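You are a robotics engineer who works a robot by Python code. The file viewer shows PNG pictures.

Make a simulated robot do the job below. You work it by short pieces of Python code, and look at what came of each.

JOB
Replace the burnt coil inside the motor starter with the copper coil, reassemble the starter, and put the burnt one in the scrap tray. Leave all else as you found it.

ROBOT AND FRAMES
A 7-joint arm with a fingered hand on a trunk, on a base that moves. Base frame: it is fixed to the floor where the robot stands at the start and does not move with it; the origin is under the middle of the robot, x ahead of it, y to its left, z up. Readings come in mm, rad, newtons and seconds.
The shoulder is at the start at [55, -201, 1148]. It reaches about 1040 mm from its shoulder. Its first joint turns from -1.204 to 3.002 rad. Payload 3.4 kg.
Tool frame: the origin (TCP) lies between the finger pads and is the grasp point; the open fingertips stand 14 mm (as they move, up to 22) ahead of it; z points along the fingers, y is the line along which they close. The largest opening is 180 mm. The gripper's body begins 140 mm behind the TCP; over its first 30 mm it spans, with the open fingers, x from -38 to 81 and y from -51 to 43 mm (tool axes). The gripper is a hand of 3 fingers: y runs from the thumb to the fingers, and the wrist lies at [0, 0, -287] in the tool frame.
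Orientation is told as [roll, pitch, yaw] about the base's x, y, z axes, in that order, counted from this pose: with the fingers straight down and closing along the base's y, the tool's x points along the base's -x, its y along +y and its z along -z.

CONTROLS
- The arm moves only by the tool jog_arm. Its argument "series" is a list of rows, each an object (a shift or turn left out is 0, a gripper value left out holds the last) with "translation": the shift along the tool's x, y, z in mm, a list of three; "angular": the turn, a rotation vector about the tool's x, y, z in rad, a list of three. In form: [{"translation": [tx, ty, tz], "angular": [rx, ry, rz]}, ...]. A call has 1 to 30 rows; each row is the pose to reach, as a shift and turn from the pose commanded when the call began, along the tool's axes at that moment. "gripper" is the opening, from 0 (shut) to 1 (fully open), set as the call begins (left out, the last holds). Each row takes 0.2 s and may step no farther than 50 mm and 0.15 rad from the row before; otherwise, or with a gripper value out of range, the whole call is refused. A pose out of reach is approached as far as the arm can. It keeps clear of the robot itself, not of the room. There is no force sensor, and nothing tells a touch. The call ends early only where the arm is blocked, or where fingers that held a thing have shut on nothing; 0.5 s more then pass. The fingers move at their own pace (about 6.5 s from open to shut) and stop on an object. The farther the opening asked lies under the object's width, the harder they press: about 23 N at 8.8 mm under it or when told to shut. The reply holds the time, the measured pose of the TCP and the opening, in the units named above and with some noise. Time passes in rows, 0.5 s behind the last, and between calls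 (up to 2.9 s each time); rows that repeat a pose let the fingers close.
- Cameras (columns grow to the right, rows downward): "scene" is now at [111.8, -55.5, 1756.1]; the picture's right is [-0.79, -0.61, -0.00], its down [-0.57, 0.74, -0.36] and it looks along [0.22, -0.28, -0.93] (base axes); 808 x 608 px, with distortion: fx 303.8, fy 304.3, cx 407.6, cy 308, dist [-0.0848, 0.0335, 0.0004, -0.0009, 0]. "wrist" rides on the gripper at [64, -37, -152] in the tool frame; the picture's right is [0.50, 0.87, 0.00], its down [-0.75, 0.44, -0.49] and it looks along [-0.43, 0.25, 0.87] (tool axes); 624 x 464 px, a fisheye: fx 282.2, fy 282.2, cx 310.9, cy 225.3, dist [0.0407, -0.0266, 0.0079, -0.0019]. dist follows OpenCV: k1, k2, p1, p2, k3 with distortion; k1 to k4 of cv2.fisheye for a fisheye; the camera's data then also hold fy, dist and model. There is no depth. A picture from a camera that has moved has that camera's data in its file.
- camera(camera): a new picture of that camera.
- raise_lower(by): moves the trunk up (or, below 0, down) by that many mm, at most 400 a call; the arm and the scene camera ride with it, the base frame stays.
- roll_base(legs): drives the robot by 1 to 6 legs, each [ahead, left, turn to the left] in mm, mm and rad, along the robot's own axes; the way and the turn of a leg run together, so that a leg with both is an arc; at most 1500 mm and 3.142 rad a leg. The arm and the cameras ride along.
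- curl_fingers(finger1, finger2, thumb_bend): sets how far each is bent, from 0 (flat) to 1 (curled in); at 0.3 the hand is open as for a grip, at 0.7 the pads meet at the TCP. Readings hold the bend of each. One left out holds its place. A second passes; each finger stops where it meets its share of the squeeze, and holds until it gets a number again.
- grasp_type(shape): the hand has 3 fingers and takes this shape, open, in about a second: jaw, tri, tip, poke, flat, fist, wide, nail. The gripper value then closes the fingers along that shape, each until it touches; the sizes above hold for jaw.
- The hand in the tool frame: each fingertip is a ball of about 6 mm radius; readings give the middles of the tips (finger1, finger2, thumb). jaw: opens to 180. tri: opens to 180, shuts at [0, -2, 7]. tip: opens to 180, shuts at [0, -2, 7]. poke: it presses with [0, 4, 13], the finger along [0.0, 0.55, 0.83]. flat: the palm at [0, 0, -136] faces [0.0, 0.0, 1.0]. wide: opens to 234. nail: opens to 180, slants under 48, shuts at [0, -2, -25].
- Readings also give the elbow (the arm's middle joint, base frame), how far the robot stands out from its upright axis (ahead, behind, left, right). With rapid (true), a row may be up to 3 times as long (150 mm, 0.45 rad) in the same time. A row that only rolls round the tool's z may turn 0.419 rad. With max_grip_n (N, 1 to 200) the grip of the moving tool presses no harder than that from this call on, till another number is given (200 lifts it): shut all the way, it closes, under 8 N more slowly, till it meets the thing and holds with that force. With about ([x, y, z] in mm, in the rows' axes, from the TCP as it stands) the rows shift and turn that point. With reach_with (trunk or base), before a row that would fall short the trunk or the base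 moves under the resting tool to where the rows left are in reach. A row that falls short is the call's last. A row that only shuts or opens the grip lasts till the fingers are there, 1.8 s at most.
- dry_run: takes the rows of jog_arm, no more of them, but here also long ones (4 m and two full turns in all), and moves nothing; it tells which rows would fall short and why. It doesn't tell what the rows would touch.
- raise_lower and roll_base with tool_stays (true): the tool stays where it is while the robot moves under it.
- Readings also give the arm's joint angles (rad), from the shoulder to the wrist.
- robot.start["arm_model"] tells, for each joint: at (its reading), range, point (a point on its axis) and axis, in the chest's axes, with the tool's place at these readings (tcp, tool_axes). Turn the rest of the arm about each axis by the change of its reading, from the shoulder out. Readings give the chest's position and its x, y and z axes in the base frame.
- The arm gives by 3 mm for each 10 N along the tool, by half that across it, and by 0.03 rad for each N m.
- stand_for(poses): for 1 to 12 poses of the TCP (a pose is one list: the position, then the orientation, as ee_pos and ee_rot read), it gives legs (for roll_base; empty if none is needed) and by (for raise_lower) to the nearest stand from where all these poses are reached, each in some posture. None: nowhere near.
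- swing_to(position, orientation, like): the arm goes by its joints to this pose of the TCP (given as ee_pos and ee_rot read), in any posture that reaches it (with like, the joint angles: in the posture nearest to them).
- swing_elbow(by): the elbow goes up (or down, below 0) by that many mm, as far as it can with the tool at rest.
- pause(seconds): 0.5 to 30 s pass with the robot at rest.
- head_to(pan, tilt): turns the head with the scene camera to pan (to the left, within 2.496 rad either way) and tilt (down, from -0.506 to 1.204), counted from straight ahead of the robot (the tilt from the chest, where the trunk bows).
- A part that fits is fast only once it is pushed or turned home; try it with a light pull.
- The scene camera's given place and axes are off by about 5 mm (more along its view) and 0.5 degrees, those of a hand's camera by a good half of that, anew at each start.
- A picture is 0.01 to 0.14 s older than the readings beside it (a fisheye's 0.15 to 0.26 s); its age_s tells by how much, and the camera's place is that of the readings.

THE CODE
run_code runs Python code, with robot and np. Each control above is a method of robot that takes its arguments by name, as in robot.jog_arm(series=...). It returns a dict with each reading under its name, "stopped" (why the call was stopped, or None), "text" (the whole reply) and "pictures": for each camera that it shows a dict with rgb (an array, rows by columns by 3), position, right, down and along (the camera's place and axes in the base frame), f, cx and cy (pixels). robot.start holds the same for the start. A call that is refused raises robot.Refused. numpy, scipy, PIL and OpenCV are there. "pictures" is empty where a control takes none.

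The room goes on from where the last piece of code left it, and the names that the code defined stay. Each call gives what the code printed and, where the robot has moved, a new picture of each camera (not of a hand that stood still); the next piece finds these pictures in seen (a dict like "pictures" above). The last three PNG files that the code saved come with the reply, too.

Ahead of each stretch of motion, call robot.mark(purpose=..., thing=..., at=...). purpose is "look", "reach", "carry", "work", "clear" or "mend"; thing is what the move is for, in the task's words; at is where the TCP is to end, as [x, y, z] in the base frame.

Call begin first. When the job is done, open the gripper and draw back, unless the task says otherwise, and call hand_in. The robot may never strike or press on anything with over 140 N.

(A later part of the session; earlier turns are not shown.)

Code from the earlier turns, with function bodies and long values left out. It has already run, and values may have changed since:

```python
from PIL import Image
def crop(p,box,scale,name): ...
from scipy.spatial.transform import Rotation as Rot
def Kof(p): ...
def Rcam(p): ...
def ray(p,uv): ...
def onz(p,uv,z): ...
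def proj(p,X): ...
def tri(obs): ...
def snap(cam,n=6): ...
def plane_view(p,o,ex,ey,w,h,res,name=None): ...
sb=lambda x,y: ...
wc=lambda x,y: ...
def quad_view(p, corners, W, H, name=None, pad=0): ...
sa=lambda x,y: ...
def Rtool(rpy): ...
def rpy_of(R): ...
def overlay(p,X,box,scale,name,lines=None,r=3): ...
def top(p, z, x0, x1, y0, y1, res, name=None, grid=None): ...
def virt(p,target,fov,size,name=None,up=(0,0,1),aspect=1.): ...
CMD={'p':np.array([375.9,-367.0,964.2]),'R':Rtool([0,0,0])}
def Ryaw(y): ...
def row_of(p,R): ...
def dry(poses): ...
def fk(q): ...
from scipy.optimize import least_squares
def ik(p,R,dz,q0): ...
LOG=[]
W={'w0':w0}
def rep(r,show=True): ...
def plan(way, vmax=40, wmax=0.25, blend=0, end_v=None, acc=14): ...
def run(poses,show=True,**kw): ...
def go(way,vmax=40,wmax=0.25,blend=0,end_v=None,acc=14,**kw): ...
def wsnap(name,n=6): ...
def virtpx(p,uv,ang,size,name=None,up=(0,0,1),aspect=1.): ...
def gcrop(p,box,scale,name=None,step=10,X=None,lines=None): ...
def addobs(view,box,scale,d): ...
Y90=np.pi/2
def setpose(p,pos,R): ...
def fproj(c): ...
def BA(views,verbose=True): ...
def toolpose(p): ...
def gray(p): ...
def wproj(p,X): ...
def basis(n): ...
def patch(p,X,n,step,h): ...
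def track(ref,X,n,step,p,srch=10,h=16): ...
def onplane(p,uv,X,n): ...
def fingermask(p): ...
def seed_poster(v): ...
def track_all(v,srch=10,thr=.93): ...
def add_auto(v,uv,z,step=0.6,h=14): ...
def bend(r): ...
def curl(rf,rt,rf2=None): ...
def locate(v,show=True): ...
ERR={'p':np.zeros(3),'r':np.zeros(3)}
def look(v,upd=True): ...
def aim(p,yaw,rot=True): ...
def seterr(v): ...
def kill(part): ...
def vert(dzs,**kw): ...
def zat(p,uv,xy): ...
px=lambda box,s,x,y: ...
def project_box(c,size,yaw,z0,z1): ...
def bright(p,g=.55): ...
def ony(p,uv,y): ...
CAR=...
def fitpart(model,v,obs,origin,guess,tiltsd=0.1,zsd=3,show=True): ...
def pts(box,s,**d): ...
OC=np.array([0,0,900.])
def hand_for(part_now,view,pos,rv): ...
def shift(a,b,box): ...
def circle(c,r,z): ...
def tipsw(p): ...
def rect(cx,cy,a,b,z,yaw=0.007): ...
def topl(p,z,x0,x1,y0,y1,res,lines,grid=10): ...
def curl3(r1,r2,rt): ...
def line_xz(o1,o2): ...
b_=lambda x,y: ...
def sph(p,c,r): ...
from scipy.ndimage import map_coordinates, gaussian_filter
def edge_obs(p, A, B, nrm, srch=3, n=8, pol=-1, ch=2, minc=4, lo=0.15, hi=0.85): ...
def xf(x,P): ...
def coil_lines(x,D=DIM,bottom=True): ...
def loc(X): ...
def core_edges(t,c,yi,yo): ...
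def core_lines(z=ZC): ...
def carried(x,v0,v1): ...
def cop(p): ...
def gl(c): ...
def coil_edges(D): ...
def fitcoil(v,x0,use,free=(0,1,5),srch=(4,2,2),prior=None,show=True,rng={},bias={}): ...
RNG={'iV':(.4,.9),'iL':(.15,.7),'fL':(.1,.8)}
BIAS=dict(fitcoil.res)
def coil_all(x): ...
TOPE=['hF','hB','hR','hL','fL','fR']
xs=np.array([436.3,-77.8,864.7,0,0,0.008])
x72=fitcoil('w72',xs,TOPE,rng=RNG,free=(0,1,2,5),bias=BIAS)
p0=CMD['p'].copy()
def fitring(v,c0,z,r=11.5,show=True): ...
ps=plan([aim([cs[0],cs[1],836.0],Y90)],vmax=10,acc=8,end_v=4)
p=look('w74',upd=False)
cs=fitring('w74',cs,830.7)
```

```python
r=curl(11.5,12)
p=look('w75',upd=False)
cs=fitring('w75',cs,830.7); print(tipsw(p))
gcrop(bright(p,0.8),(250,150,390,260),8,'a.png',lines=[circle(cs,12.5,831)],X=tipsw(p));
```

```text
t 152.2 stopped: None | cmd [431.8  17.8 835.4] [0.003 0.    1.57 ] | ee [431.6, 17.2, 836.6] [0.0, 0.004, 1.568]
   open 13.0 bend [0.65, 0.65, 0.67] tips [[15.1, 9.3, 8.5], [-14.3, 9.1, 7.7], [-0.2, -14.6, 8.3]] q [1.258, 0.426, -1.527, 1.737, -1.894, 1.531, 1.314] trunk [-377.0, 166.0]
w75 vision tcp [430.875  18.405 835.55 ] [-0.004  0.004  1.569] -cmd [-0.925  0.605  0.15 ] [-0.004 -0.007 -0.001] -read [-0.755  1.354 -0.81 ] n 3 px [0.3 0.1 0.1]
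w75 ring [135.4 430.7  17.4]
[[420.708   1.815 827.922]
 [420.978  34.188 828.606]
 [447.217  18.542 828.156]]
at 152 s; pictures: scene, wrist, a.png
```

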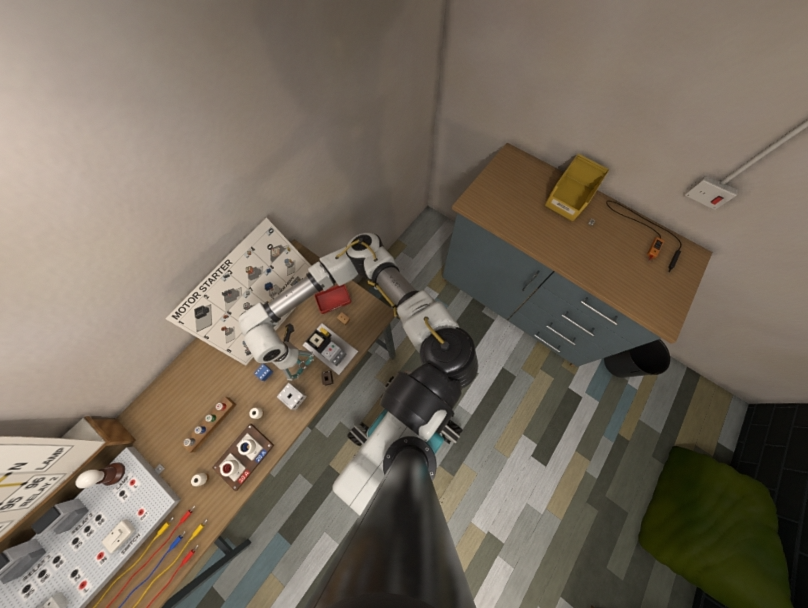

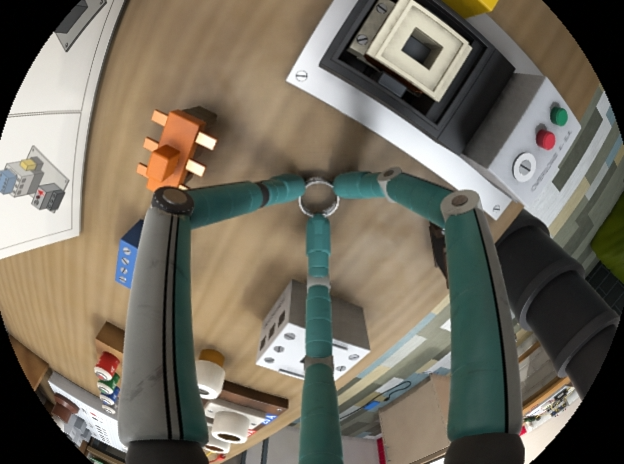

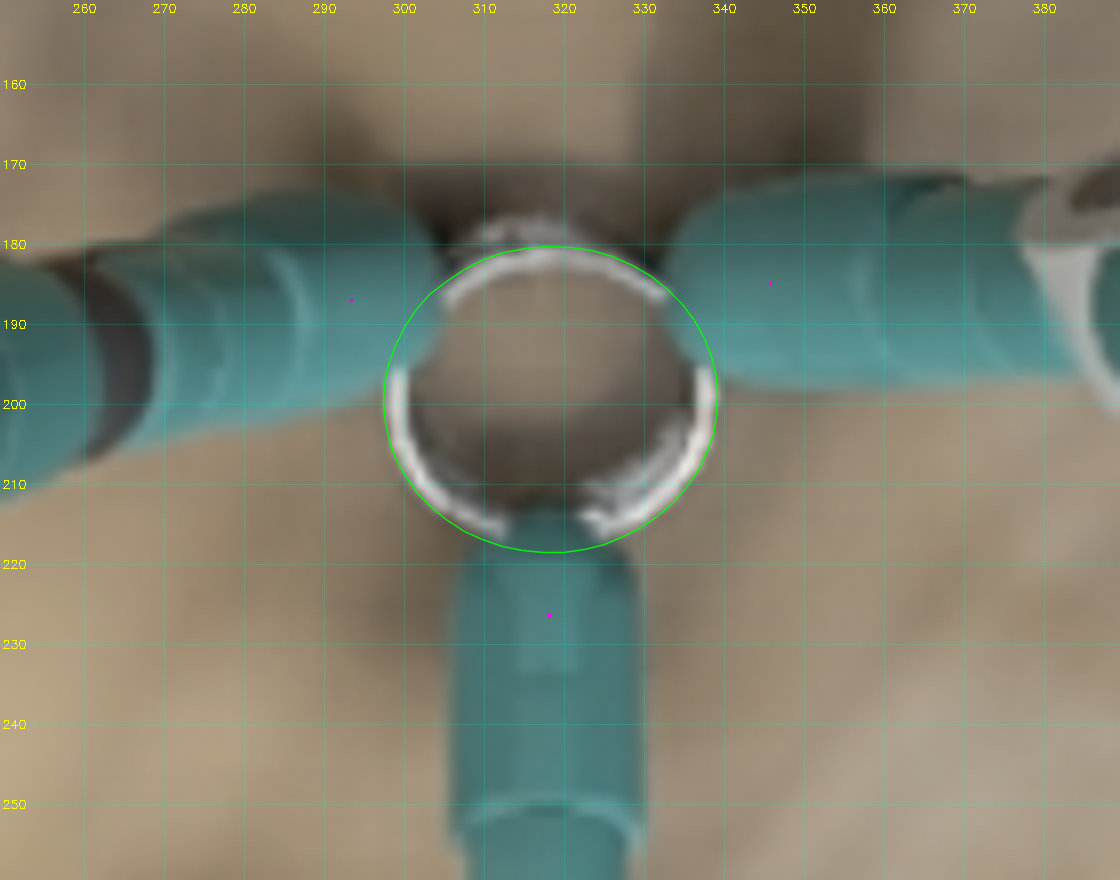

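```python
robot.mark(purpose='carry',thing='spring ring',at=[436.7,-77.6,880.5])
ERR['p']=np.array([-0.7,0.7,0.6]); ERR['r']=np.array([0.,-0.002,0.002])
p0=CMD['p'].copy()
ps=plan([(p0+[0,0,56],CMD['R']),aim([436.7,-70,898],Y90),aim([436.7,-77.6,886.5],Y90)],vmax=24,blend=22,acc=8,end_v=5)
print(np.round([q for q,_ in ps]))
r=run(ps+[ps[-1]]*2)
p=look('w76')
t,_=toolpose(p); zt=830.7+t[2]-835.55
cs=fitring('w76',t[:2],zt); print(tipsw(p),tipsw(p).mean(0))
xs=np.array([436.5,-78.1,864.4,0,0,0.02])
gcrop(bright(p,1.2),(260,135,380,245),10,'a.png',lines=[circle(cs,12.5,zt),circle(cs,12.5,zt-11)]+coil_lines(xs,bottom=False),X=tipsw(p));
```

```text
[[432.  18. 840.]
 [432.  18. 851.]
 [432.  18. 870.]
 [432.  12. 887.]
 [433.  -4. 893.]
 [435. -26. 894.]
 [436. -47. 896.]
 [437. -63. 897.]
 [437. -73. 894.]
 [437. -77. 888.]
 [437. -78. 886.]]
t 154.9 stopped: None | cmd [437.4 -78.3 885.9] [0.002 0.    1.569] | ee [436.9, -77.2, 887.6] [0.0, 0.004, 1.568]
   open 12.9 bend [0.65, 0.65, 0.67] tips [[15.1, 9.3, 8.5], [-14.3, 9.1, 7.7], [-0.2, -14.6, 8.3]] q [1.309, 0.675, -1.461, 1.881, -1.808, 1.576, 1.197] trunk [-377.0, 166.0]
w76 vision tcp [436.67  -77.639 887.204] [-0.002  0.002  1.569] -cmd [-0.73   0.661  1.304] [-0.002 -0.004 -0.   ] -read [ 0.058  0.001 -0.275] n 17 px [0.1 0.  0.1 0.  0.  0.  0.1 0.1 0.1 0.1 0.5 0.1 0.1 0.1 1.5 0.6 0.3]
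w76 ring [147.62 436.47 -78.64]
[[426.496 -94.22  879.566]
 [426.761 -61.849 880.292]
 [453.002 -77.489 879.789]] [435.42  -77.853 879.883]
at 155 s; pictures: scene, wrist, a.png
```

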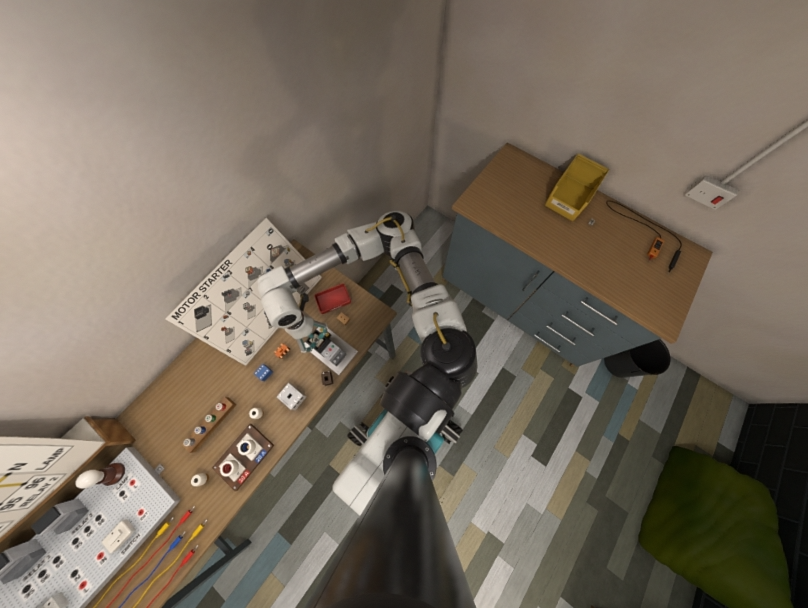

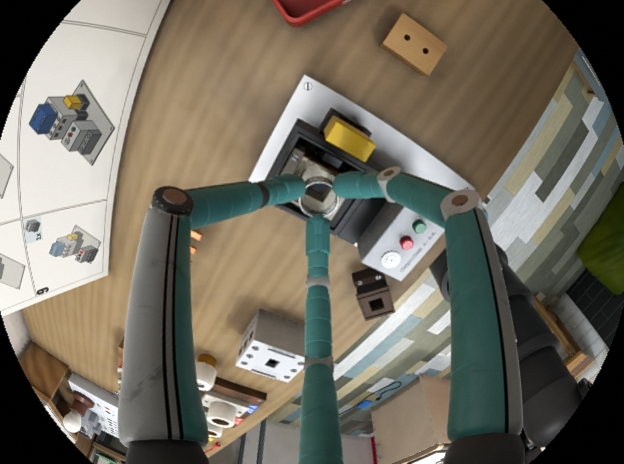

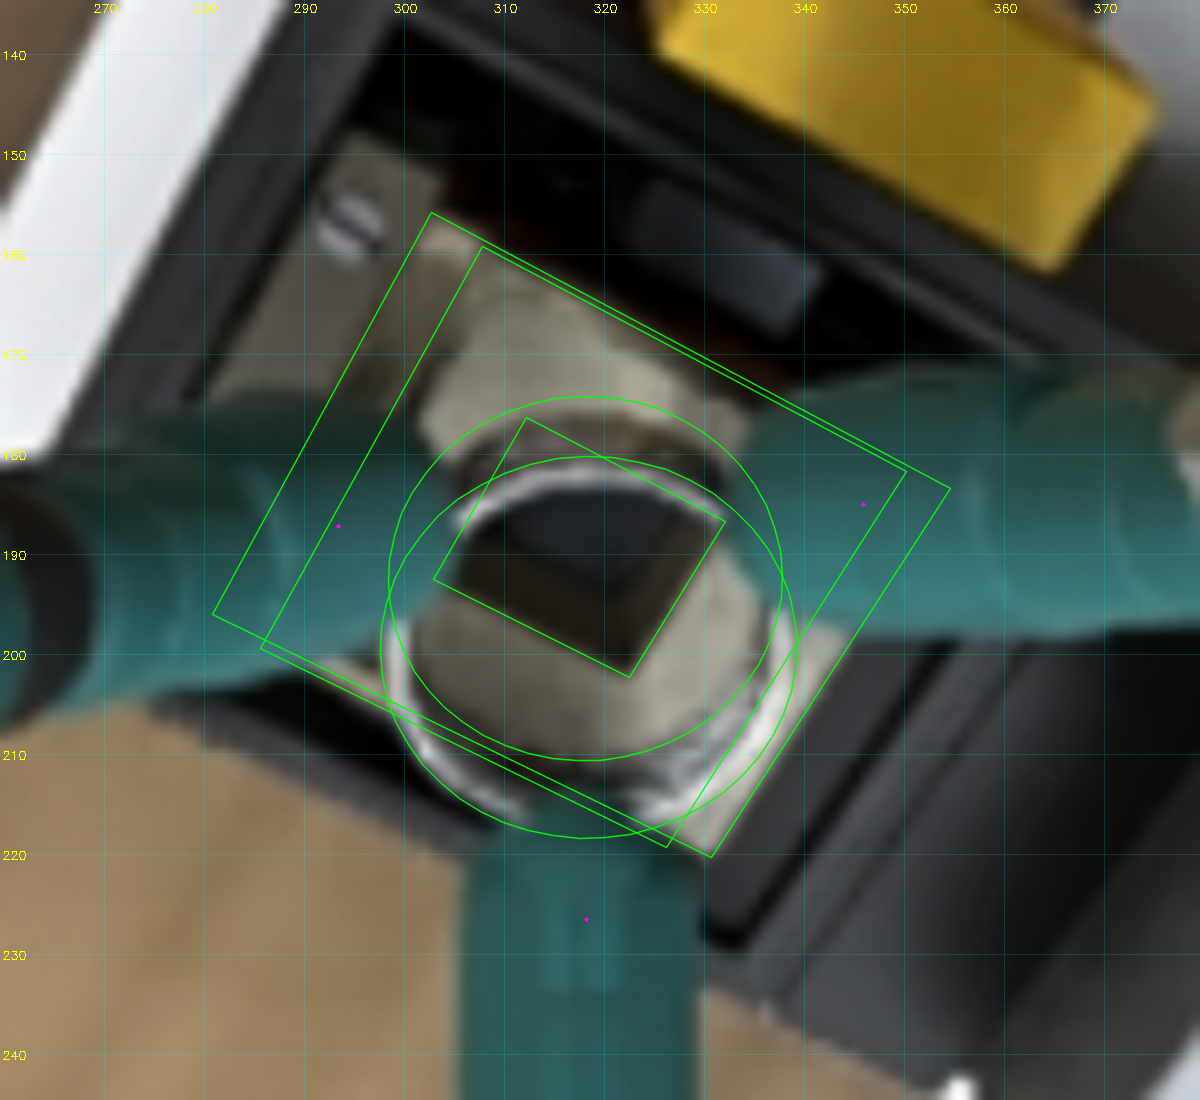

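```python
p0=CMD['p'].copy()
r=run([(p0+[0.6,-0.2,d],CMD['R']) for d in(-2,-4.3,-5.9,-5.9,-5.9)])
p=look('w77',upd=False)
t,_=toolpose(p); zt=829.2+t[2]-835.55
cs=fitring('w77',t[:2],zt); print(tipsw(p).mean(0))
gcrop(bright(p,1.0),(260,135,380,245),10,'a.png',lines=[circle(cs,12.3,zt)]+coil_lines(xs,bottom=False),X=tipsw(p));
```

```text
t 156.4 stopped: None | cmd [438.  -78.5 880. ] [0.002 0.    1.569] | ee [438.2, -78.4, 882.6] [0.0, 0.004, 1.568]
   open 13.5 bend [0.65, 0.65, 0.66] tips [[15.1, 9.3, 8.5], [-14.2, 7.9, 8.1], [-0.4, -16.4, 7.8]] q [1.302, 0.674, -1.464, 1.876, -1.817, 1.569, 1.196] trunk [-377.0, 166.0]
w77 vision tcp [437.028 -77.673 881.452] [-0.002  0.003  1.569] -cmd [-0.972  0.827  1.452] [-0.003 -0.004  0.   ] -read [-0.507  0.428 -1.516] n 15 px [0.1 0.1 0.1 0.  0.  0.  0.1 0.2 0.2 0.6 0.1 0.1 0.1 1.6 0.3]
w77 ring [144.95 437.43 -78.27]
[436.777 -77.859 874.166]
at 156 s; pictures: scene, wrist, a.png
```

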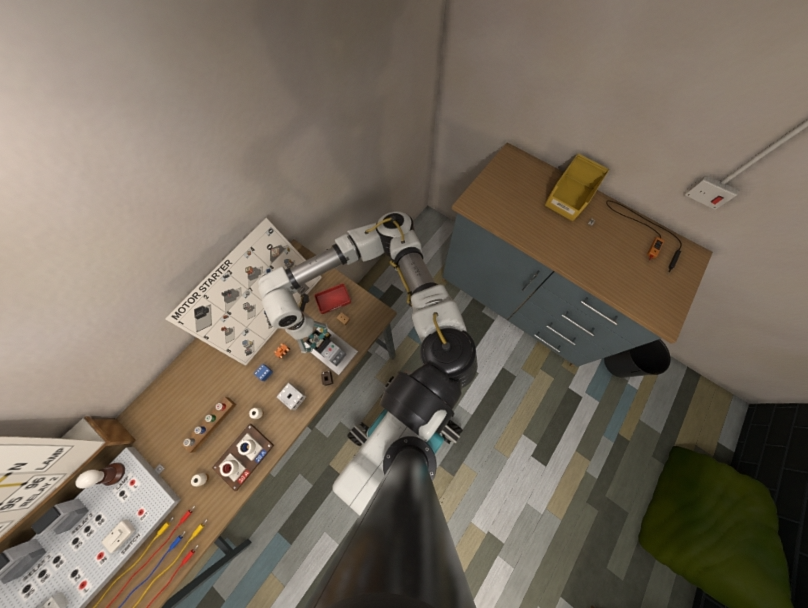

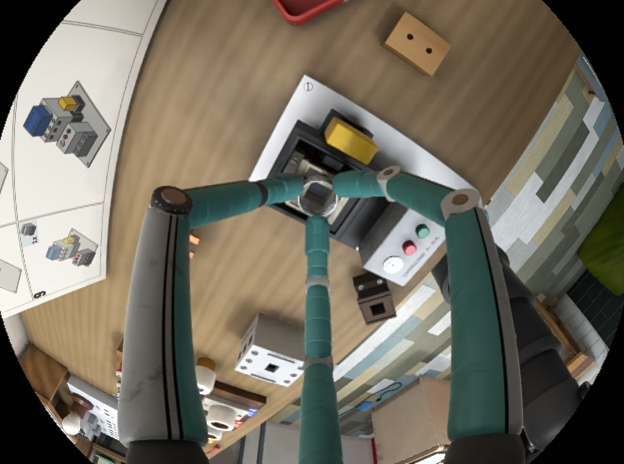

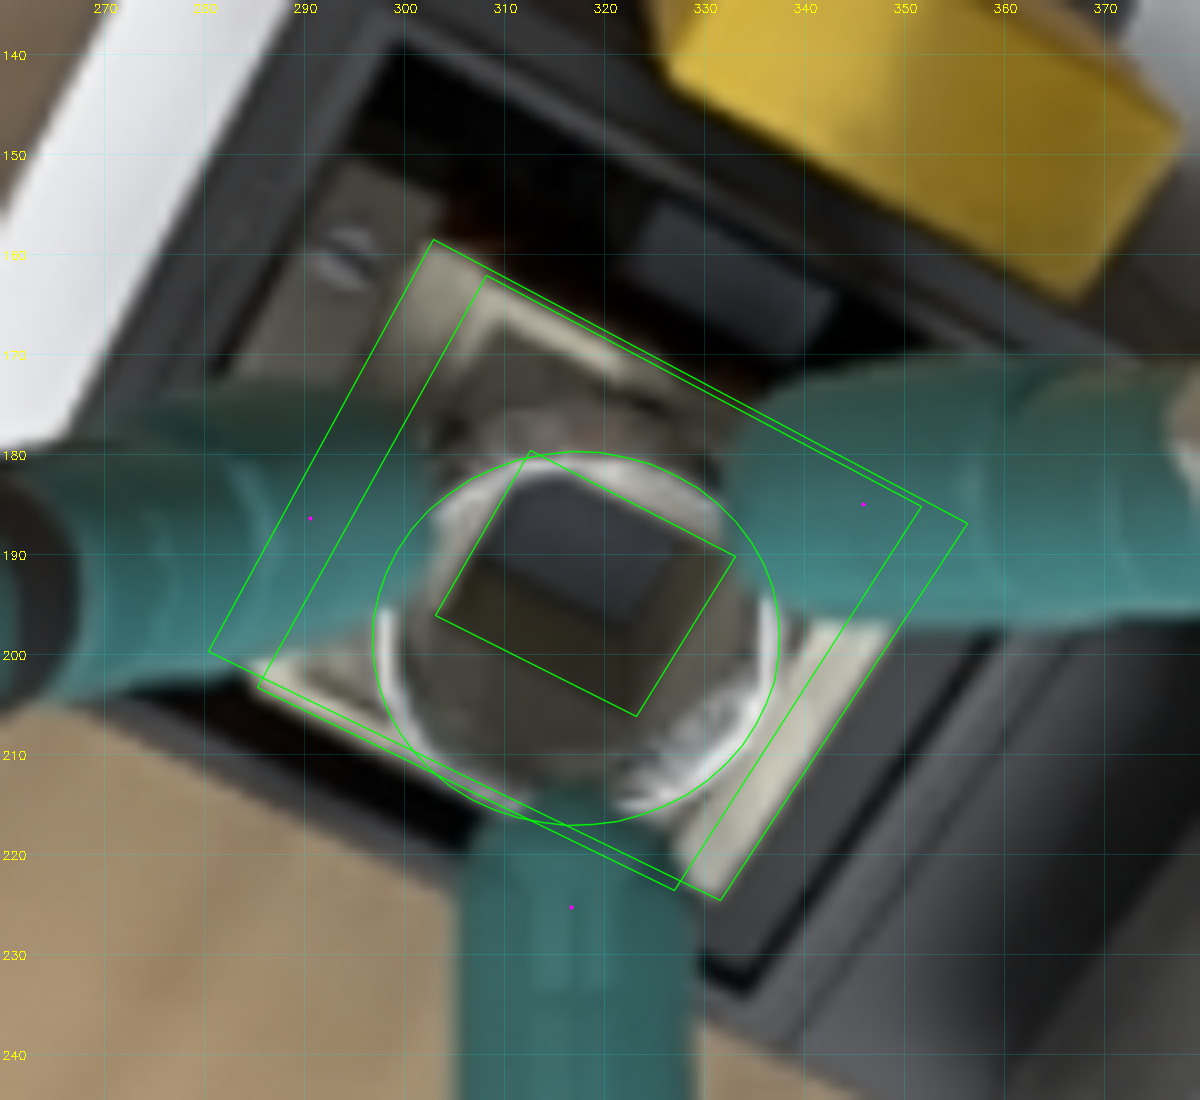

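```python
p0=CMD['p'].copy()
r=run([(p0+[-0.8,0.1,0.4],CMD['R'])])
robot.mark(purpose='clear',thing='spring ring',at=[436.5,-77.6,905])
r=curl(21,21)
p=look('w78',upd=False)
cs=fitring('w78',[436.5,-78],874.0)
gcrop(bright(p,1.0),(260,135,380,245),10,'a.png',lines=[circle(cs,12.3,874)]+coil_lines(xs,bottom=False),X=tipsw(p));
gcrop(bright(p,1.0),(260,135,380,245),10,'b.png');
```

```text
t 156.9 stopped: None | cmd [437.2 -78.4 880.4] [0.002 0.    1.569] | ee [438.3, -78.5, 882.6] [0.0, 0.004, 1.568]
   open 13.5 bend [0.65, 0.65, 0.67] tips [[15.1, 9.3, 8.5], [-14.1, 9.2, 8.5], [0.3, -15.4, 8.0]] q [1.302, 0.674, -1.464, 1.876, -1.817, 1.569, 1.196] trunk [-377.0, 166.0]
t 158.0 stopped: None | cmd [437.2 -78.4 880.4] [0.002 0.    1.569] | ee [436.9, -78.4, 881.4] [0.0, 0.004, 1.568]
   open 23.8 bend [0.63, 0.63, 0.63] tips [[18.9, 11.6, 8.1], [-19.6, 10.5, 6.7], [-0.4, -22.9, 7.7]] q [1.3, 0.677, -1.466, 1.88, -1.819, 1.567, 1.196] trunk [-377.0, 166.0]
w78 vision tcp [436.707 -78.461 880.247] [-0.002  0.003  1.569] -cmd [-0.493 -0.061 -0.153] [-0.003 -0.004 -0.   ] -read [ 0.456 -0.175 -1.111] n 15 px [0.1 0.1 0.  0.  0.  0.1 0.1 0.2 0.2 0.5 0.1 0.1 0.  1.2 0.3]
w78 ring [171.76 436.7  -78.4 ]
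at 158 s; pictures: scene, wrist, a.png, b.png
```

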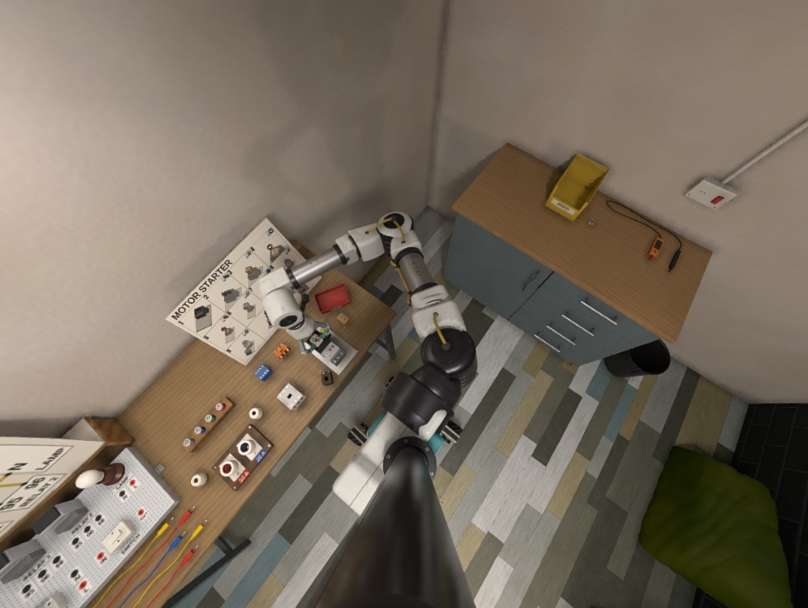

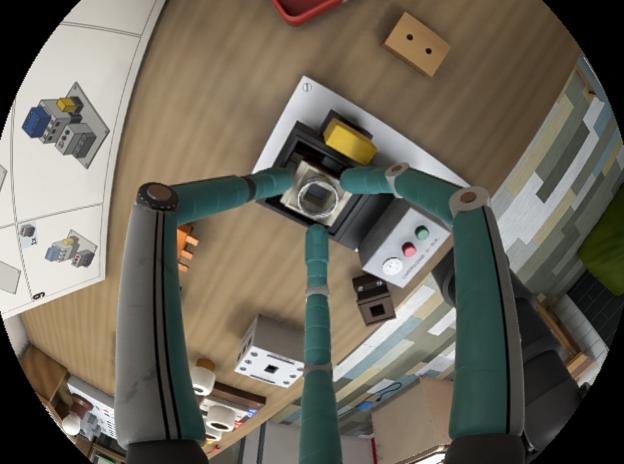

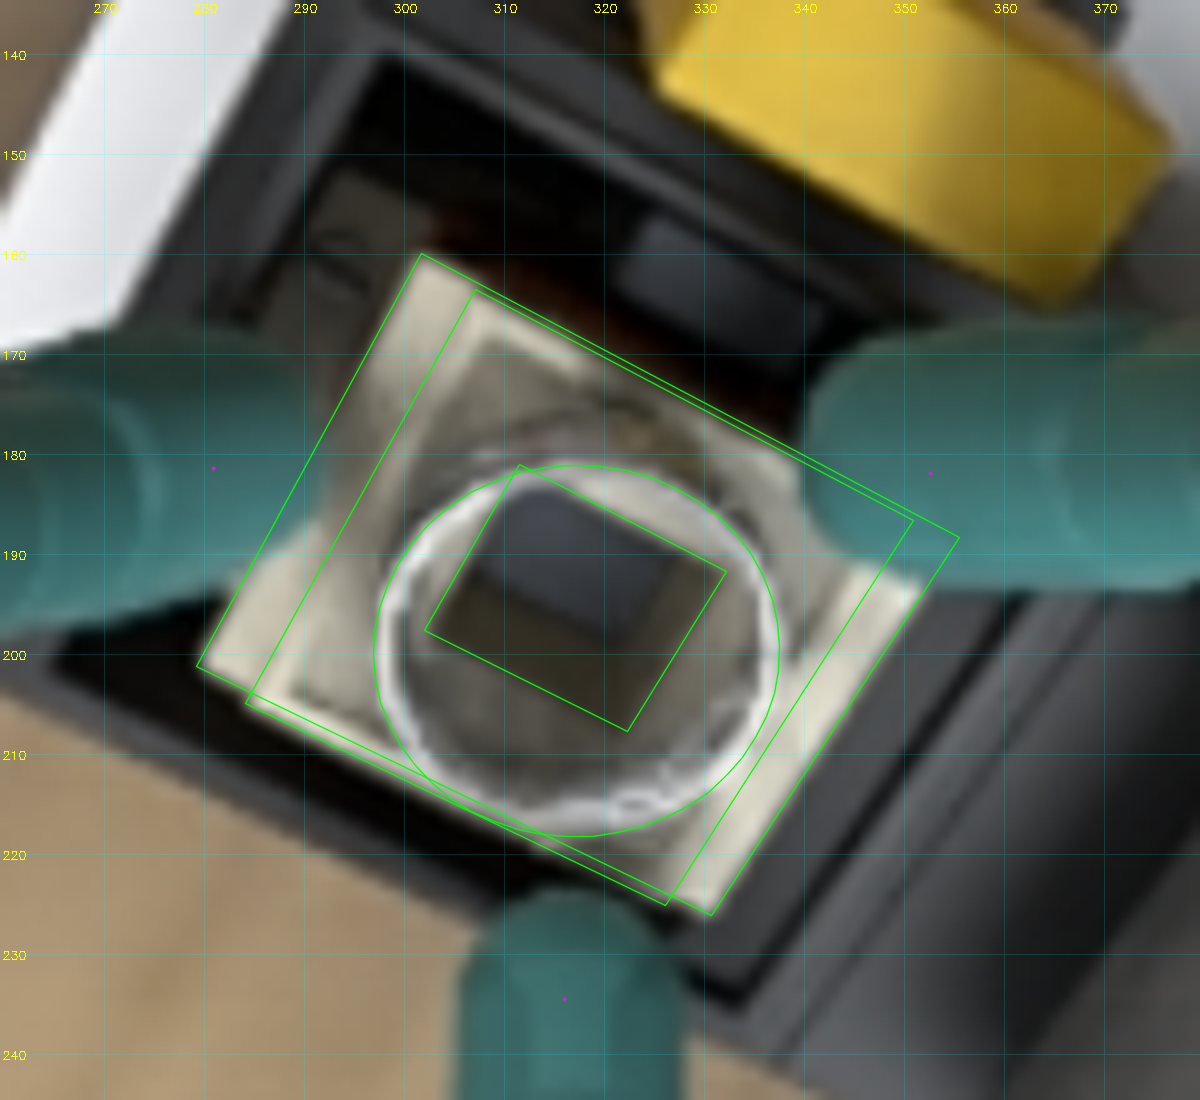

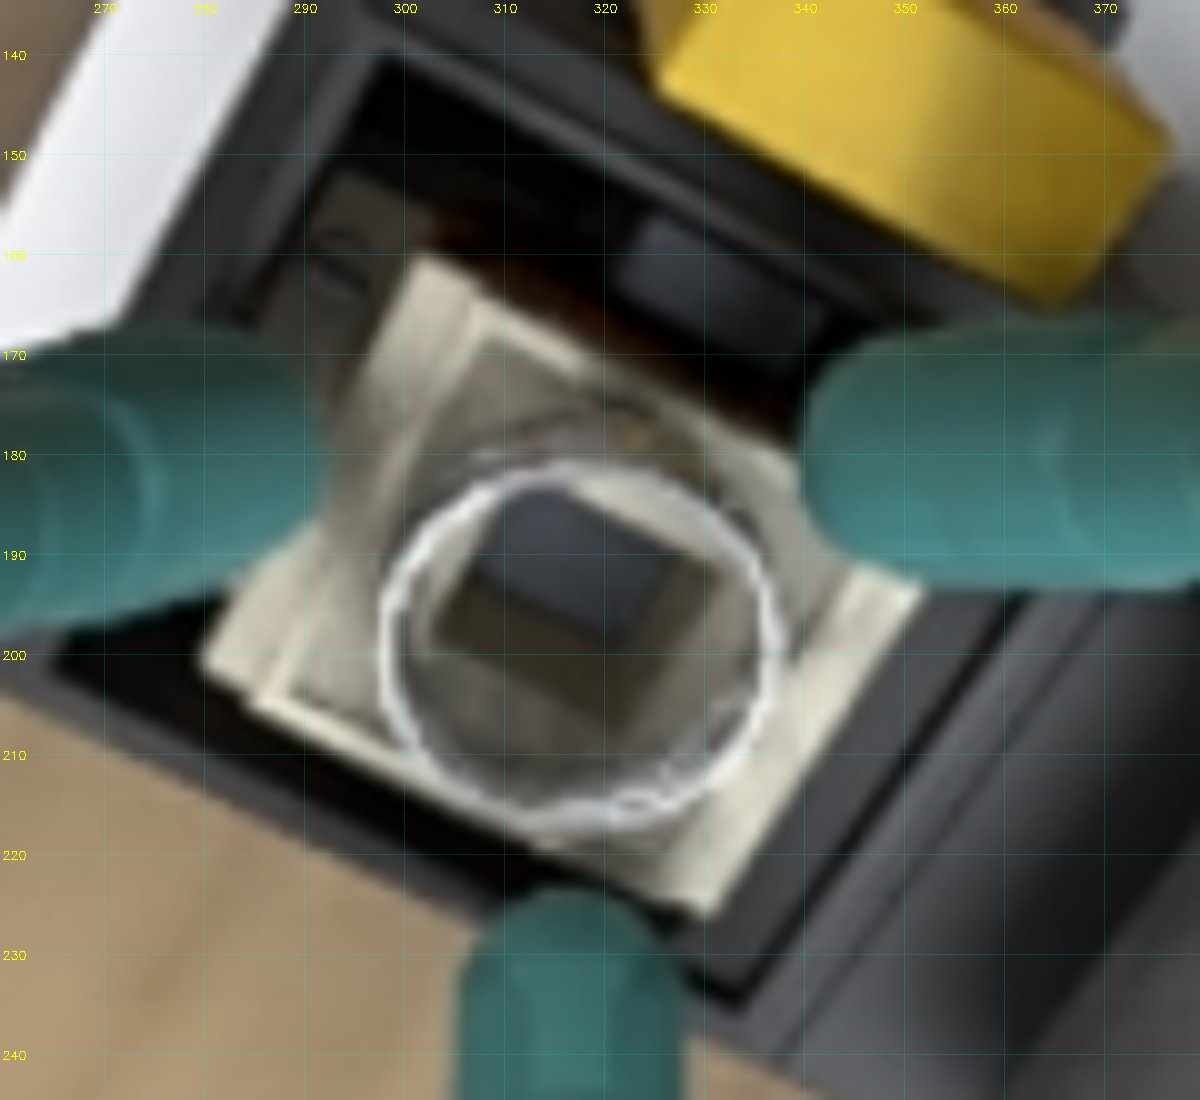

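```python
for v in('w26','w27'): fitring(v,[436.5,-78],874.0); print(toolpose(W[v])[0])
print(CAR,OC)
ims=[]
for v,c in [('w17',(436,-78,890)),('w18',(436,-78,890)),('w25',(515,25,850)),('w64',(515,25,850)),('w67',(515,25,850)),('w74',(515,25,850))]:
    p=W[v]; u=wproj(p,np.array([c],float))[0]; b=(int(u[0])-52,max(0,int(u[1])-52),int(u[0])+52,max(0,int(u[1])-52)+104)
    print(v,b); ims.append(gcrop(bright(p,.7),b,5))
Image.fromarray(np.vstack([np.hstack(ims[:3]),np.hstack(ims[3:])])).save('a.png')
```

```text
w26 ring [151.88 436.3  -78.  ]
[421.628 -77.821 904.881]
w27 ring [153.07 436.5  -78.2 ]
[419.225 -78.043 873.022]
{'stBR': (4.5, -6.5, 907), 'stFR': (-4.5, -6.5, 907), 'stFL': (-4.5, 6.5, 907), 'stBL': (4.5, 6.5, 907), 'carBR': (9, -23, 892.5), 'carFR': (-9, -23, 892.5), 'carFL': (-9, 23, 892.5), 'carBL': (9, 23, 892.5), 'brRB1': (19.3, -19, 889), 'brRB2': (19.3, -13, 889), 'brRF1': (-19.3, -19, 889), 'brRF2': (-19.3, -13, 889), 'brMB1': (19.3, -3, 889), 'brMB2': (19.3, 3, 889), 'brMF1': (-19.3, -3, 889), 'brMF2': (-19.3, 3, 889), 'brLB1': (19.3, 13, 889), 'brLB2': (19.3, 19, 889), 'brLF1': (-19.3, 13, 889), 'brLF2': (-19.3, 19, 889), 'legBR': (7, -22.6, 856), 'legFR': (-7, -22.6, 856)} [  0.   0. 900.]
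w17 (257, 122, 361, 226)
w18 (266, 139, 370, 243)
w25 (269, 143, 373, 247)
w64 (153, 164, 257, 268)
w67 (142, 181, 246, 285)
w74 (120, 105, 224, 209)
at 158 s; pictures: a.png
```

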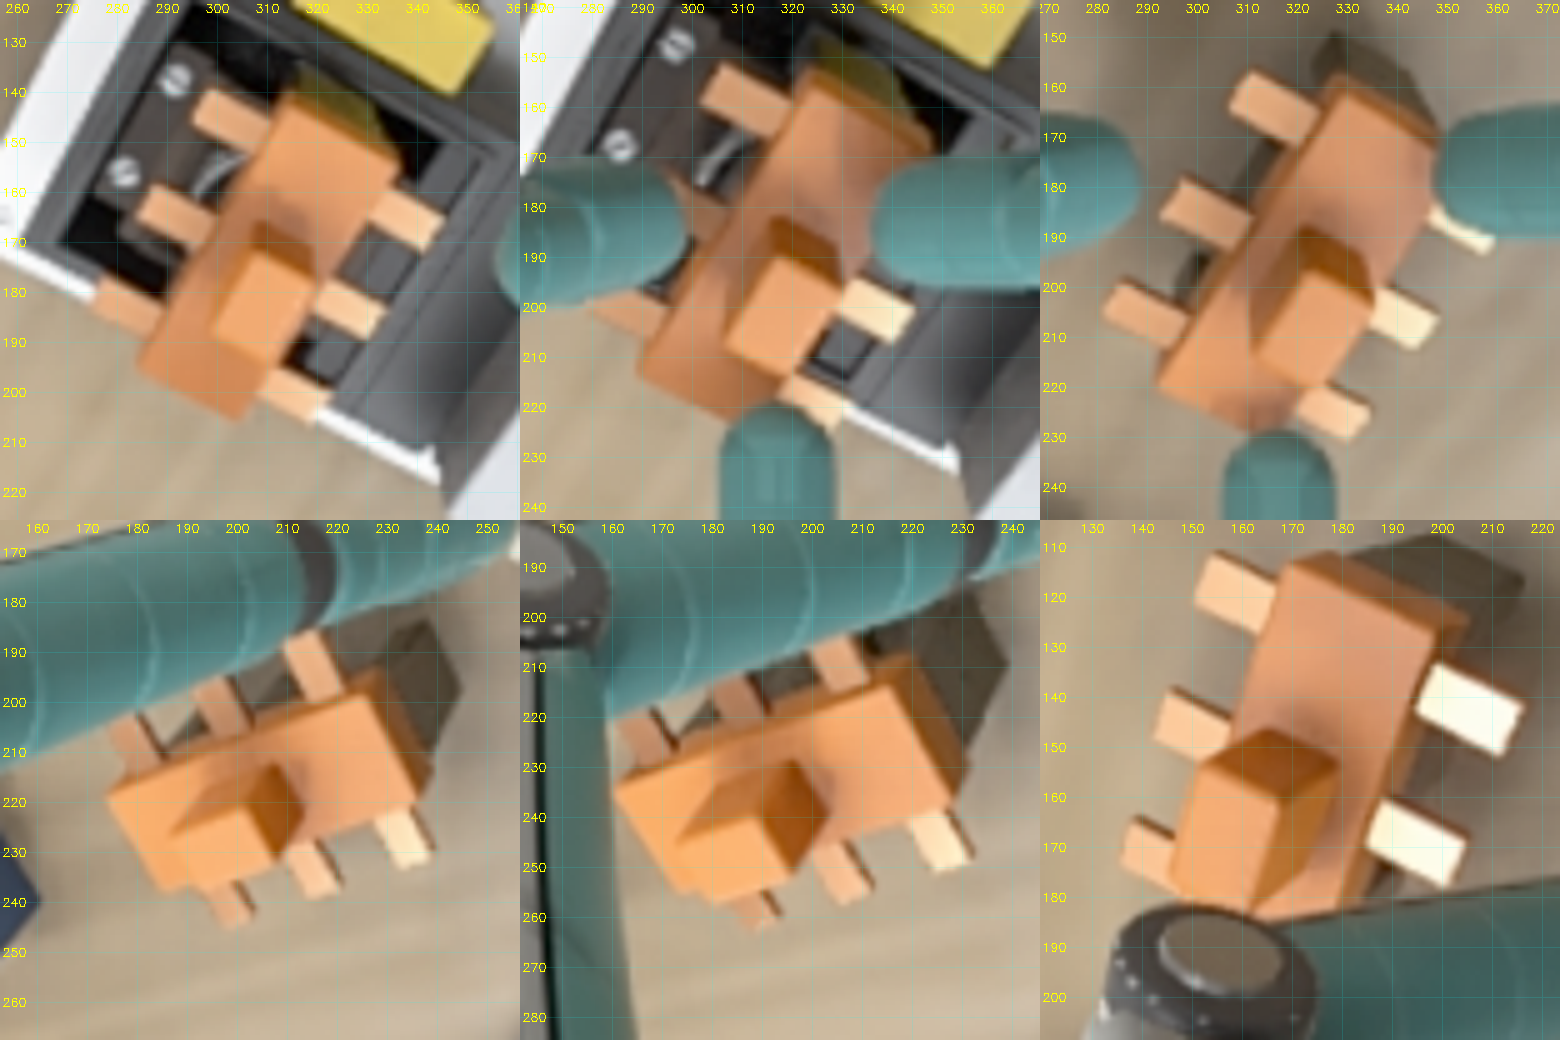

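```python
robot.mark(purpose='reach',thing='contact carrier',at=[515,25,868.5])
ERR['p']=np.array([-0.6,0.0,0.6]); ERR['r']=np.array([0.,-0.003,0.001])
p0=CMD['p'].copy()
ps=plan([(p0+[0,0,24],CMD['R']),aim([510,18,902],Y90),aim([515,25,888],Y90)],vmax=28,blend=12,acc=10,end_v=6)
print(np.round([q for q,_ in ps]))
r=run(ps+[ps[-1]],max_grip_n=200)
p=look('w79')
gcrop(bright(p,.7),(260,130,380,245),10,'a.png');
```

```text
[[437. -78. 886.]
 [438. -77. 899.]
 [448. -64. 904.]
 [464. -44. 903.]
 [479. -24. 903.]
 [493.  -5. 902.]
 [505.  11. 902.]
 [512.  20. 897.]
 [515.  24. 890.]
 [516.  25. 887.]]
t 160.4 stopped: None | cmd [515.6  25.  887.4] [0.003 0.    1.57 ] | ee [515.6, 24.9, 889.0] [0.003, 0.002, 1.568]
   open 23.8 bend [0.63, 0.63, 0.63] tips [[18.9, 11.6, 8.1], [-18.7, 11.7, 6.9], [-0.4, -22.9, 7.7]] q [1.354, 0.358, -1.466, 1.489, -1.798, 1.576, 1.122] trunk [-377.0, 166.0]
w79 vision tcp [515.662  25.55  890.132] [0.002 0.003 1.571] -cmd [0.062 0.55  2.732] [-0.003 -0.001  0.001] -read [-0.069  0.2    0.978] n 7 px [0.4 0.1 0.2 0.5 0.3 0.4 0.2]
at 160 s; pictures: scene, wrist, a.png
```

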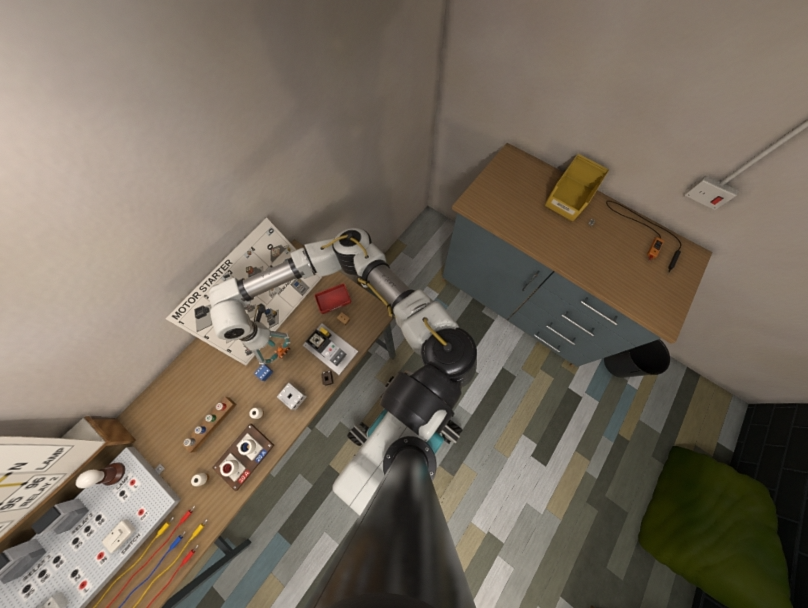

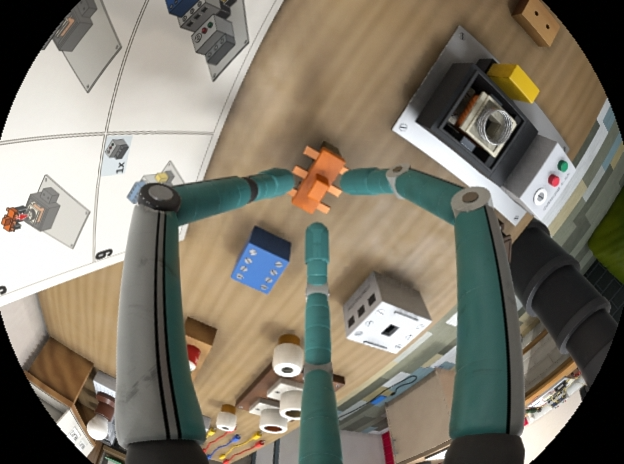

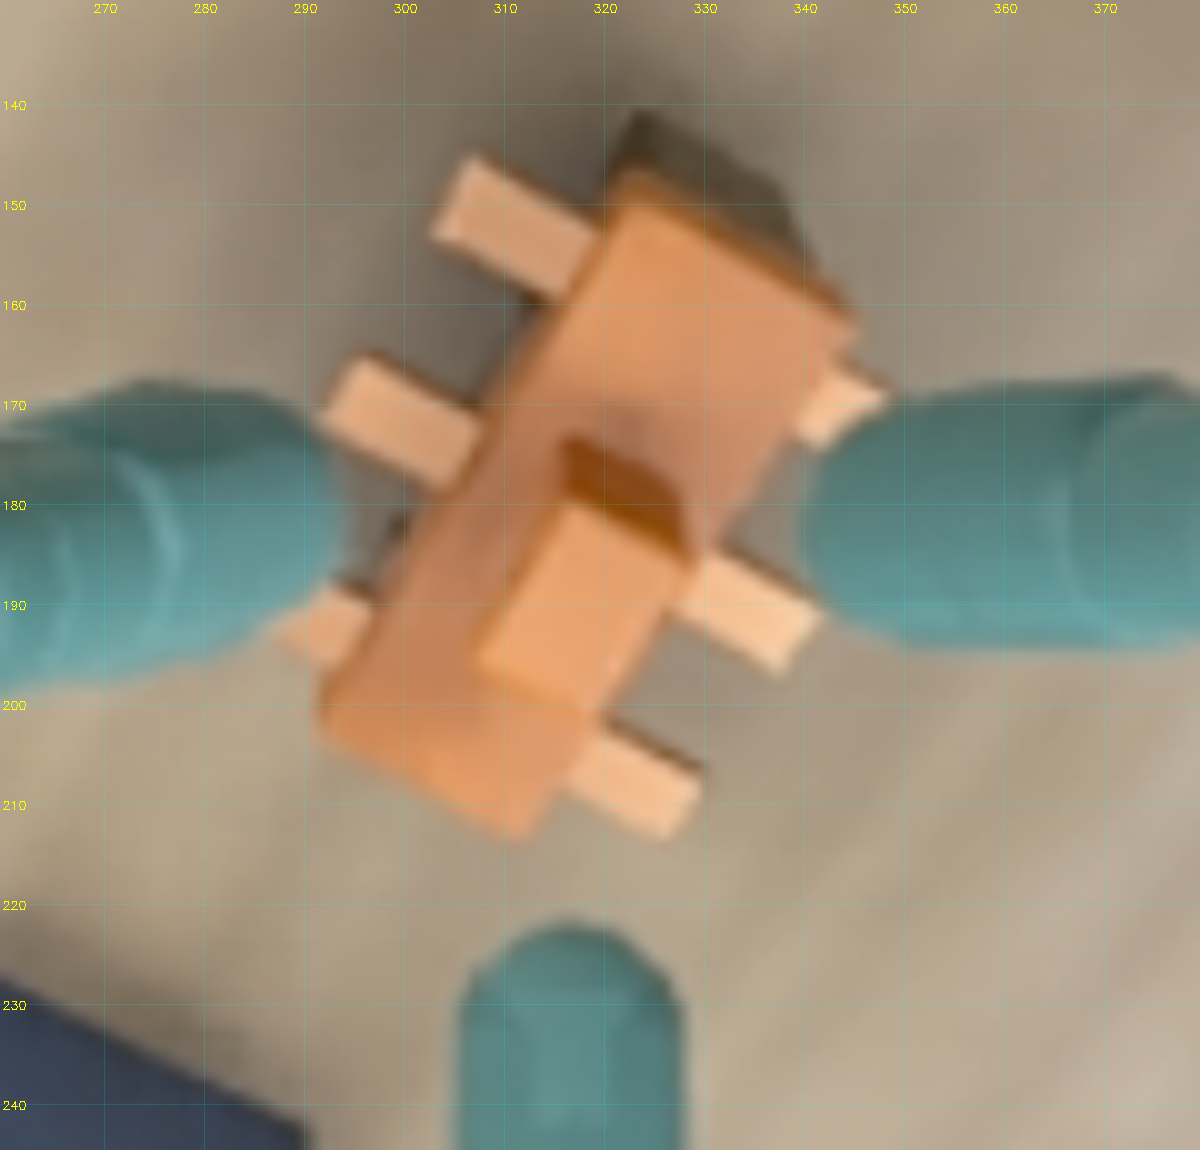

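```python
from scipy.ndimage import binary_dilation
def teal(p):
    f=p['rgb'].astype(float); return binary_dilation((f[...,1]>f[...,0]*1.25+3)&(f[...,2]<f[...,1]*1.25),iterations=2)
def eobs(p,A,B,srch=3,n=5,lo=.2,hi=.8,minc=4,g=.6,mask=None):
    im=255*(p['rgb']/255.)**g
    ts=np.linspace(lo,hi,n); P=A+np.outer(ts,B-A); u=wproj(p,P); d=wproj(p,P+(B-A)*.01)-u; d/=np.linalg.norm(d,axis=1,keepdims=True)
    m=np.c_[-d[:,1],d[:,0]]; out=[]; ss=np.arange(-srch,srch+.01,.1)
    for t,ui,mi,di in zip(ts,u,m,d):
        if not(4<ui[0]<619 and 4<ui[1]<459): continue
        pr=np.zeros((3,len(ss)))
        for o in(-.7,0,.7):
            q=ui+o*di+np.outer(ss,mi)
            for c in range(3): pr[c]+=(map_coordinates(im[...,c],[q[:,1]+mi[1]*.6,q[:,0]+mi[0]*.6],order=3,prefilter=False)-map_coordinates(im[...,c],[q[:,1]-mi[1]*.6,q[:,0]-mi[0]*.6],order=3,prefilter=False))/3.6
        pr=np.sqrt((pr**2).mean(0)); k=pr.argmax(); w=ui+ss[k]*mi
        if 0<k<len(ss)-1 and pr[k]>minc and not(mask is not None and mask[int(round(w[1])),int(round(w[0]))]): out.append((t,w,mi))
    return out
def collect(v,E,x,srch,use=None,**kw):
    p=W[v]; mk=teal(p); O=[]
    for k in (use or E):
        for t,u,m in eobs(p,xf(x,E[k][0]),xf(x,E[k][1]),srch=srch,mask=mk,**kw): O.append((k,t,u,m))
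    return O
def eres(v,E,x,O):
    P=np.array([np.array(E[k][0])*(1-t)+np.array(E[k][1])*t for k,t,u,m in O])
    return ((wproj(W[v],xf(x,P))-np.array([o[2] for o in O]))*np.array([o[3] for o in O])).sum(1)
def efit(v,E,x0,free=range(6),srch=(3,2,1.5),use=None,prior=(3,3,1.5,.1,.1,.1),bias={},ref=(0,0,0),show=True,**kw):
    x0=np.array(x0,float); x=x0.copy(); free=list(free)
    for sr in srch:
        O=collect(v,E,x,sr,use,**kw); bs=np.array([bias.get(o[0],0) for o in O])
        def f(z):
            y=x.copy(); y[free]=z; return np.r_[(eres(v,E,y,O)-bs)/.25,((y-x0)/np.array(prior))[free]]
        s=least_squares(f,x[free],loss='cauchy',f_scale=1.5 if sr<=2 else 6); x[free]=s.x
    efit.res={k:round(float(np.median([s.fun[i]*.25 for i,o in enumerate(O) if o[0]==k])),2) for k in dict.fromkeys(o[0] for o in O)}
    if show: print(v,np.round(x[:3],2),np.round(Rot.from_rotvec(x[3:]).as_euler('xyz'),4),'ref',np.round(xf(x,ref),2),'n',len(O),efit.res if show>1 else round(float(np.median(np.abs(s.fun[:len(O)])))*.25,2))
    return x
def elines(E,x): return [xf(x,e[:2]) for e in E.values()]
CD=dict(sa=4.5,sb=6.6,ba=9,bb=23,zb=-14.5,ra=19.3,rw=3,rp=16,zr=-18,la=6.7,lb=22.5,zl=-48)
def car_edges(D):
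    g=lambda *k:[D[i] for i in k]; sa,sb,ba,bb,zb,ra,rw,rp,zr,la,lb,zl=g(*CD)
    E={'sR':((-sa,-sb,0),(sa,-sb,0)),'sB':((sa,-sb,0),(sa,sb,0)),'sF':((-sa,-sb,0),(-sa,sb,0)),'sRb':((-sa,-sb,zb),(sa,-sb,zb)),'sV':((-sa,-sb,0),(-sa,-sb,zb)),
       'bR':((-ba,-bb,zb),(ba,-bb,zb)),'bL':((-ba,bb,zb),(ba,bb,zb)),'bF':((-ba,-rp+rw,zb),(-ba,-rw-2,zb)),
       'lR':((-la,-lb,zl),(la,-lb,zl)),'lF':((-la,-lb,zl),(-la,-lb,zl+22)),'lB':((la,-lb,zl),(la,-lb+6,zl))}
    for n,y in(('R',-rp),('M',0),('L',rp)):
        for m,s in(('B',1),('F',-1)):
            E['e'+n+m]=((s*ra,y-rw,zr),(s*ra,y+rw,zr)); E['l_'+n+m]=((s*ra,y+rw,zr),(s*(ba+2),y+rw,zr)); E['r_'+n+m]=((s*ra,y-rw,zr),(s*(ba+2),y-rw,zr))
    return E
EC=car_edges(CD); xk=np.array([515,25,867.5,0,0,0])
for v in('w25','w79','w64','w73','w74','w57','w58'): efit(v,EC,xk,free=(0,1,5),srch=(4,2,1.5))
vs=['w25','w79','w64','w67','w73','w74','w57','w58']
xk=efit('w79',EC,xk,free=(0,1,5),srch=(4,2,1.5),show=False)
ks=list(CD); off={v:np.zeros(2) for v in vs}
for it in range(3):
    OO={v:collect(v,EC,xk+np.r_[off[v],0,0,0,0],2 if it==0 else 1.5) for v in vs}
    def ff(z):
        D=dict(zip(ks,z[4:4+len(ks)])); E=car_edges(D); o=z[4+len(ks):].reshape(-1,2)
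        return np.r_[np.concatenate([eres(v,E,np.r_[z[:2]+o[i],z[2],0,0,z[3]],OO[v]) for i,v in enumerate(vs)])/.25,o.ravel()/.05,(z[2]+D['zl']-819.6)/.1]
    s=least_squares(ff,np.r_[xk[:3],xk[5],[CD[k] for k in ks],np.ravel([off[v] for v in vs])],loss='soft_l1')
    xk=np.r_[s.x[:3],0,0,s.x[3]]; CD.update(zip(ks,s.x[4:4+len(ks)])); EC=car_edges(CD); off=dict(zip(vs,s.x[4+len(ks):].reshape(-1,2)))
    print(xk,{k:round(float(v),2) for k,v in CD.items()},np.median(np.abs(s.fun))*.25)
print(off)
ims=[]
for v in ['w79','w25','w64','w57','w73','w74']:
    p=W[v]; u=wproj(p,np.array([(515,25,850.)]))[0]; b=(int(u[0])-52,max(0,int(u[1])-52),int(u[0])+52,max(0,int(u[1])-52)+104)
    ims.append(gcrop(bright(p,.7),b,5,lines=elines(EC,xk+np.r_[off[v],0,0,0,0])))
Image.fromarray(np.vstack([np.hstack(ims[:3]),np.hstack(ims[3:])])).save('a.png')
```

```text
w25 [515.    25.45 867.5 ] [ 0.     0.    -0.004] ref [515.    25.45 867.5 ] n 133 0.26
w79 [514.9   25.65 867.5 ] [ 0.     0.    -0.007] ref [514.9   25.65 867.5 ] n 119 0.21
w64 [514.74  25.65 867.5 ] [0.    0.    0.003] ref [514.74  25.65 867.5 ] n 126 0.25
w73 [514.92  25.63 867.5 ] [0.    0.    0.003] ref [514.92  25.63 867.5 ] n 116 0.25
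w74 [515.21  25.9  867.5 ] [0.    0.    0.003] ref [515.21  25.9  867.5 ] n 109 0.29
w57 [515.06  25.84 867.5 ] [ 0.     0.    -0.003] ref [515.06  25.84 867.5 ] n 129 0.26
w58 [515.04  25.86 867.5 ] [ 0.     0.    -0.003] ref [515.04  25.86 867.5 ] n 127 0.2
[514.98   25.411 868.087   0.      0.     -0.002] {'sa': 4.7, 'sb': 6.39, 'ba': 8.9, 'bb': 22.9, 'zb': -14.5, 'ra': 19.05, 'rw': 2.89, 'rp': 16.1, 'zr': -18.12, 'la': 6.75, 'lb': 23.01, 'zl': -48.87} 0.1828338525943939
[514.978  25.414 868.086   0.      0.     -0.002] {'sa': 4.7, 'sb': 6.38, 'ba': 8.9, 'bb': 22.9, 'zb': -14.51, 'ra': 19.05, 'rw': 2.88, 'rp': 16.1, 'zr': -18.11, 'la': 6.81, 'lb': 22.99, 'zl': -48.92} 0.1872116173041674
[514.985  25.423 868.078   0.      0.     -0.002] {'sa': 4.7, 'sb': 6.38, 'ba': 8.91, 'bb': 22.9, 'zb': -14.52, 'ra': 19.05, 'rw': 2.88, 'rp': 16.1, 'zr': -18.12, 'la': 6.81, 'lb': 23.0, 'zl': -48.93} 0.1925567032034431
{'w25': array([ 0.145, -0.141]), 'w79': array([0.025, 0.047]), 'w64': array([-0.062,  0.01 ]), 'w67': array([-0.017, -0.014]), 'w73': array([-0.053, -0.016]), 'w74': array([0.11 , 0.191]), 'w57': array([-0.047, -0.155]), 'w58': array([0.011, 0.041])}
at 160 s; pictures: a.png
```

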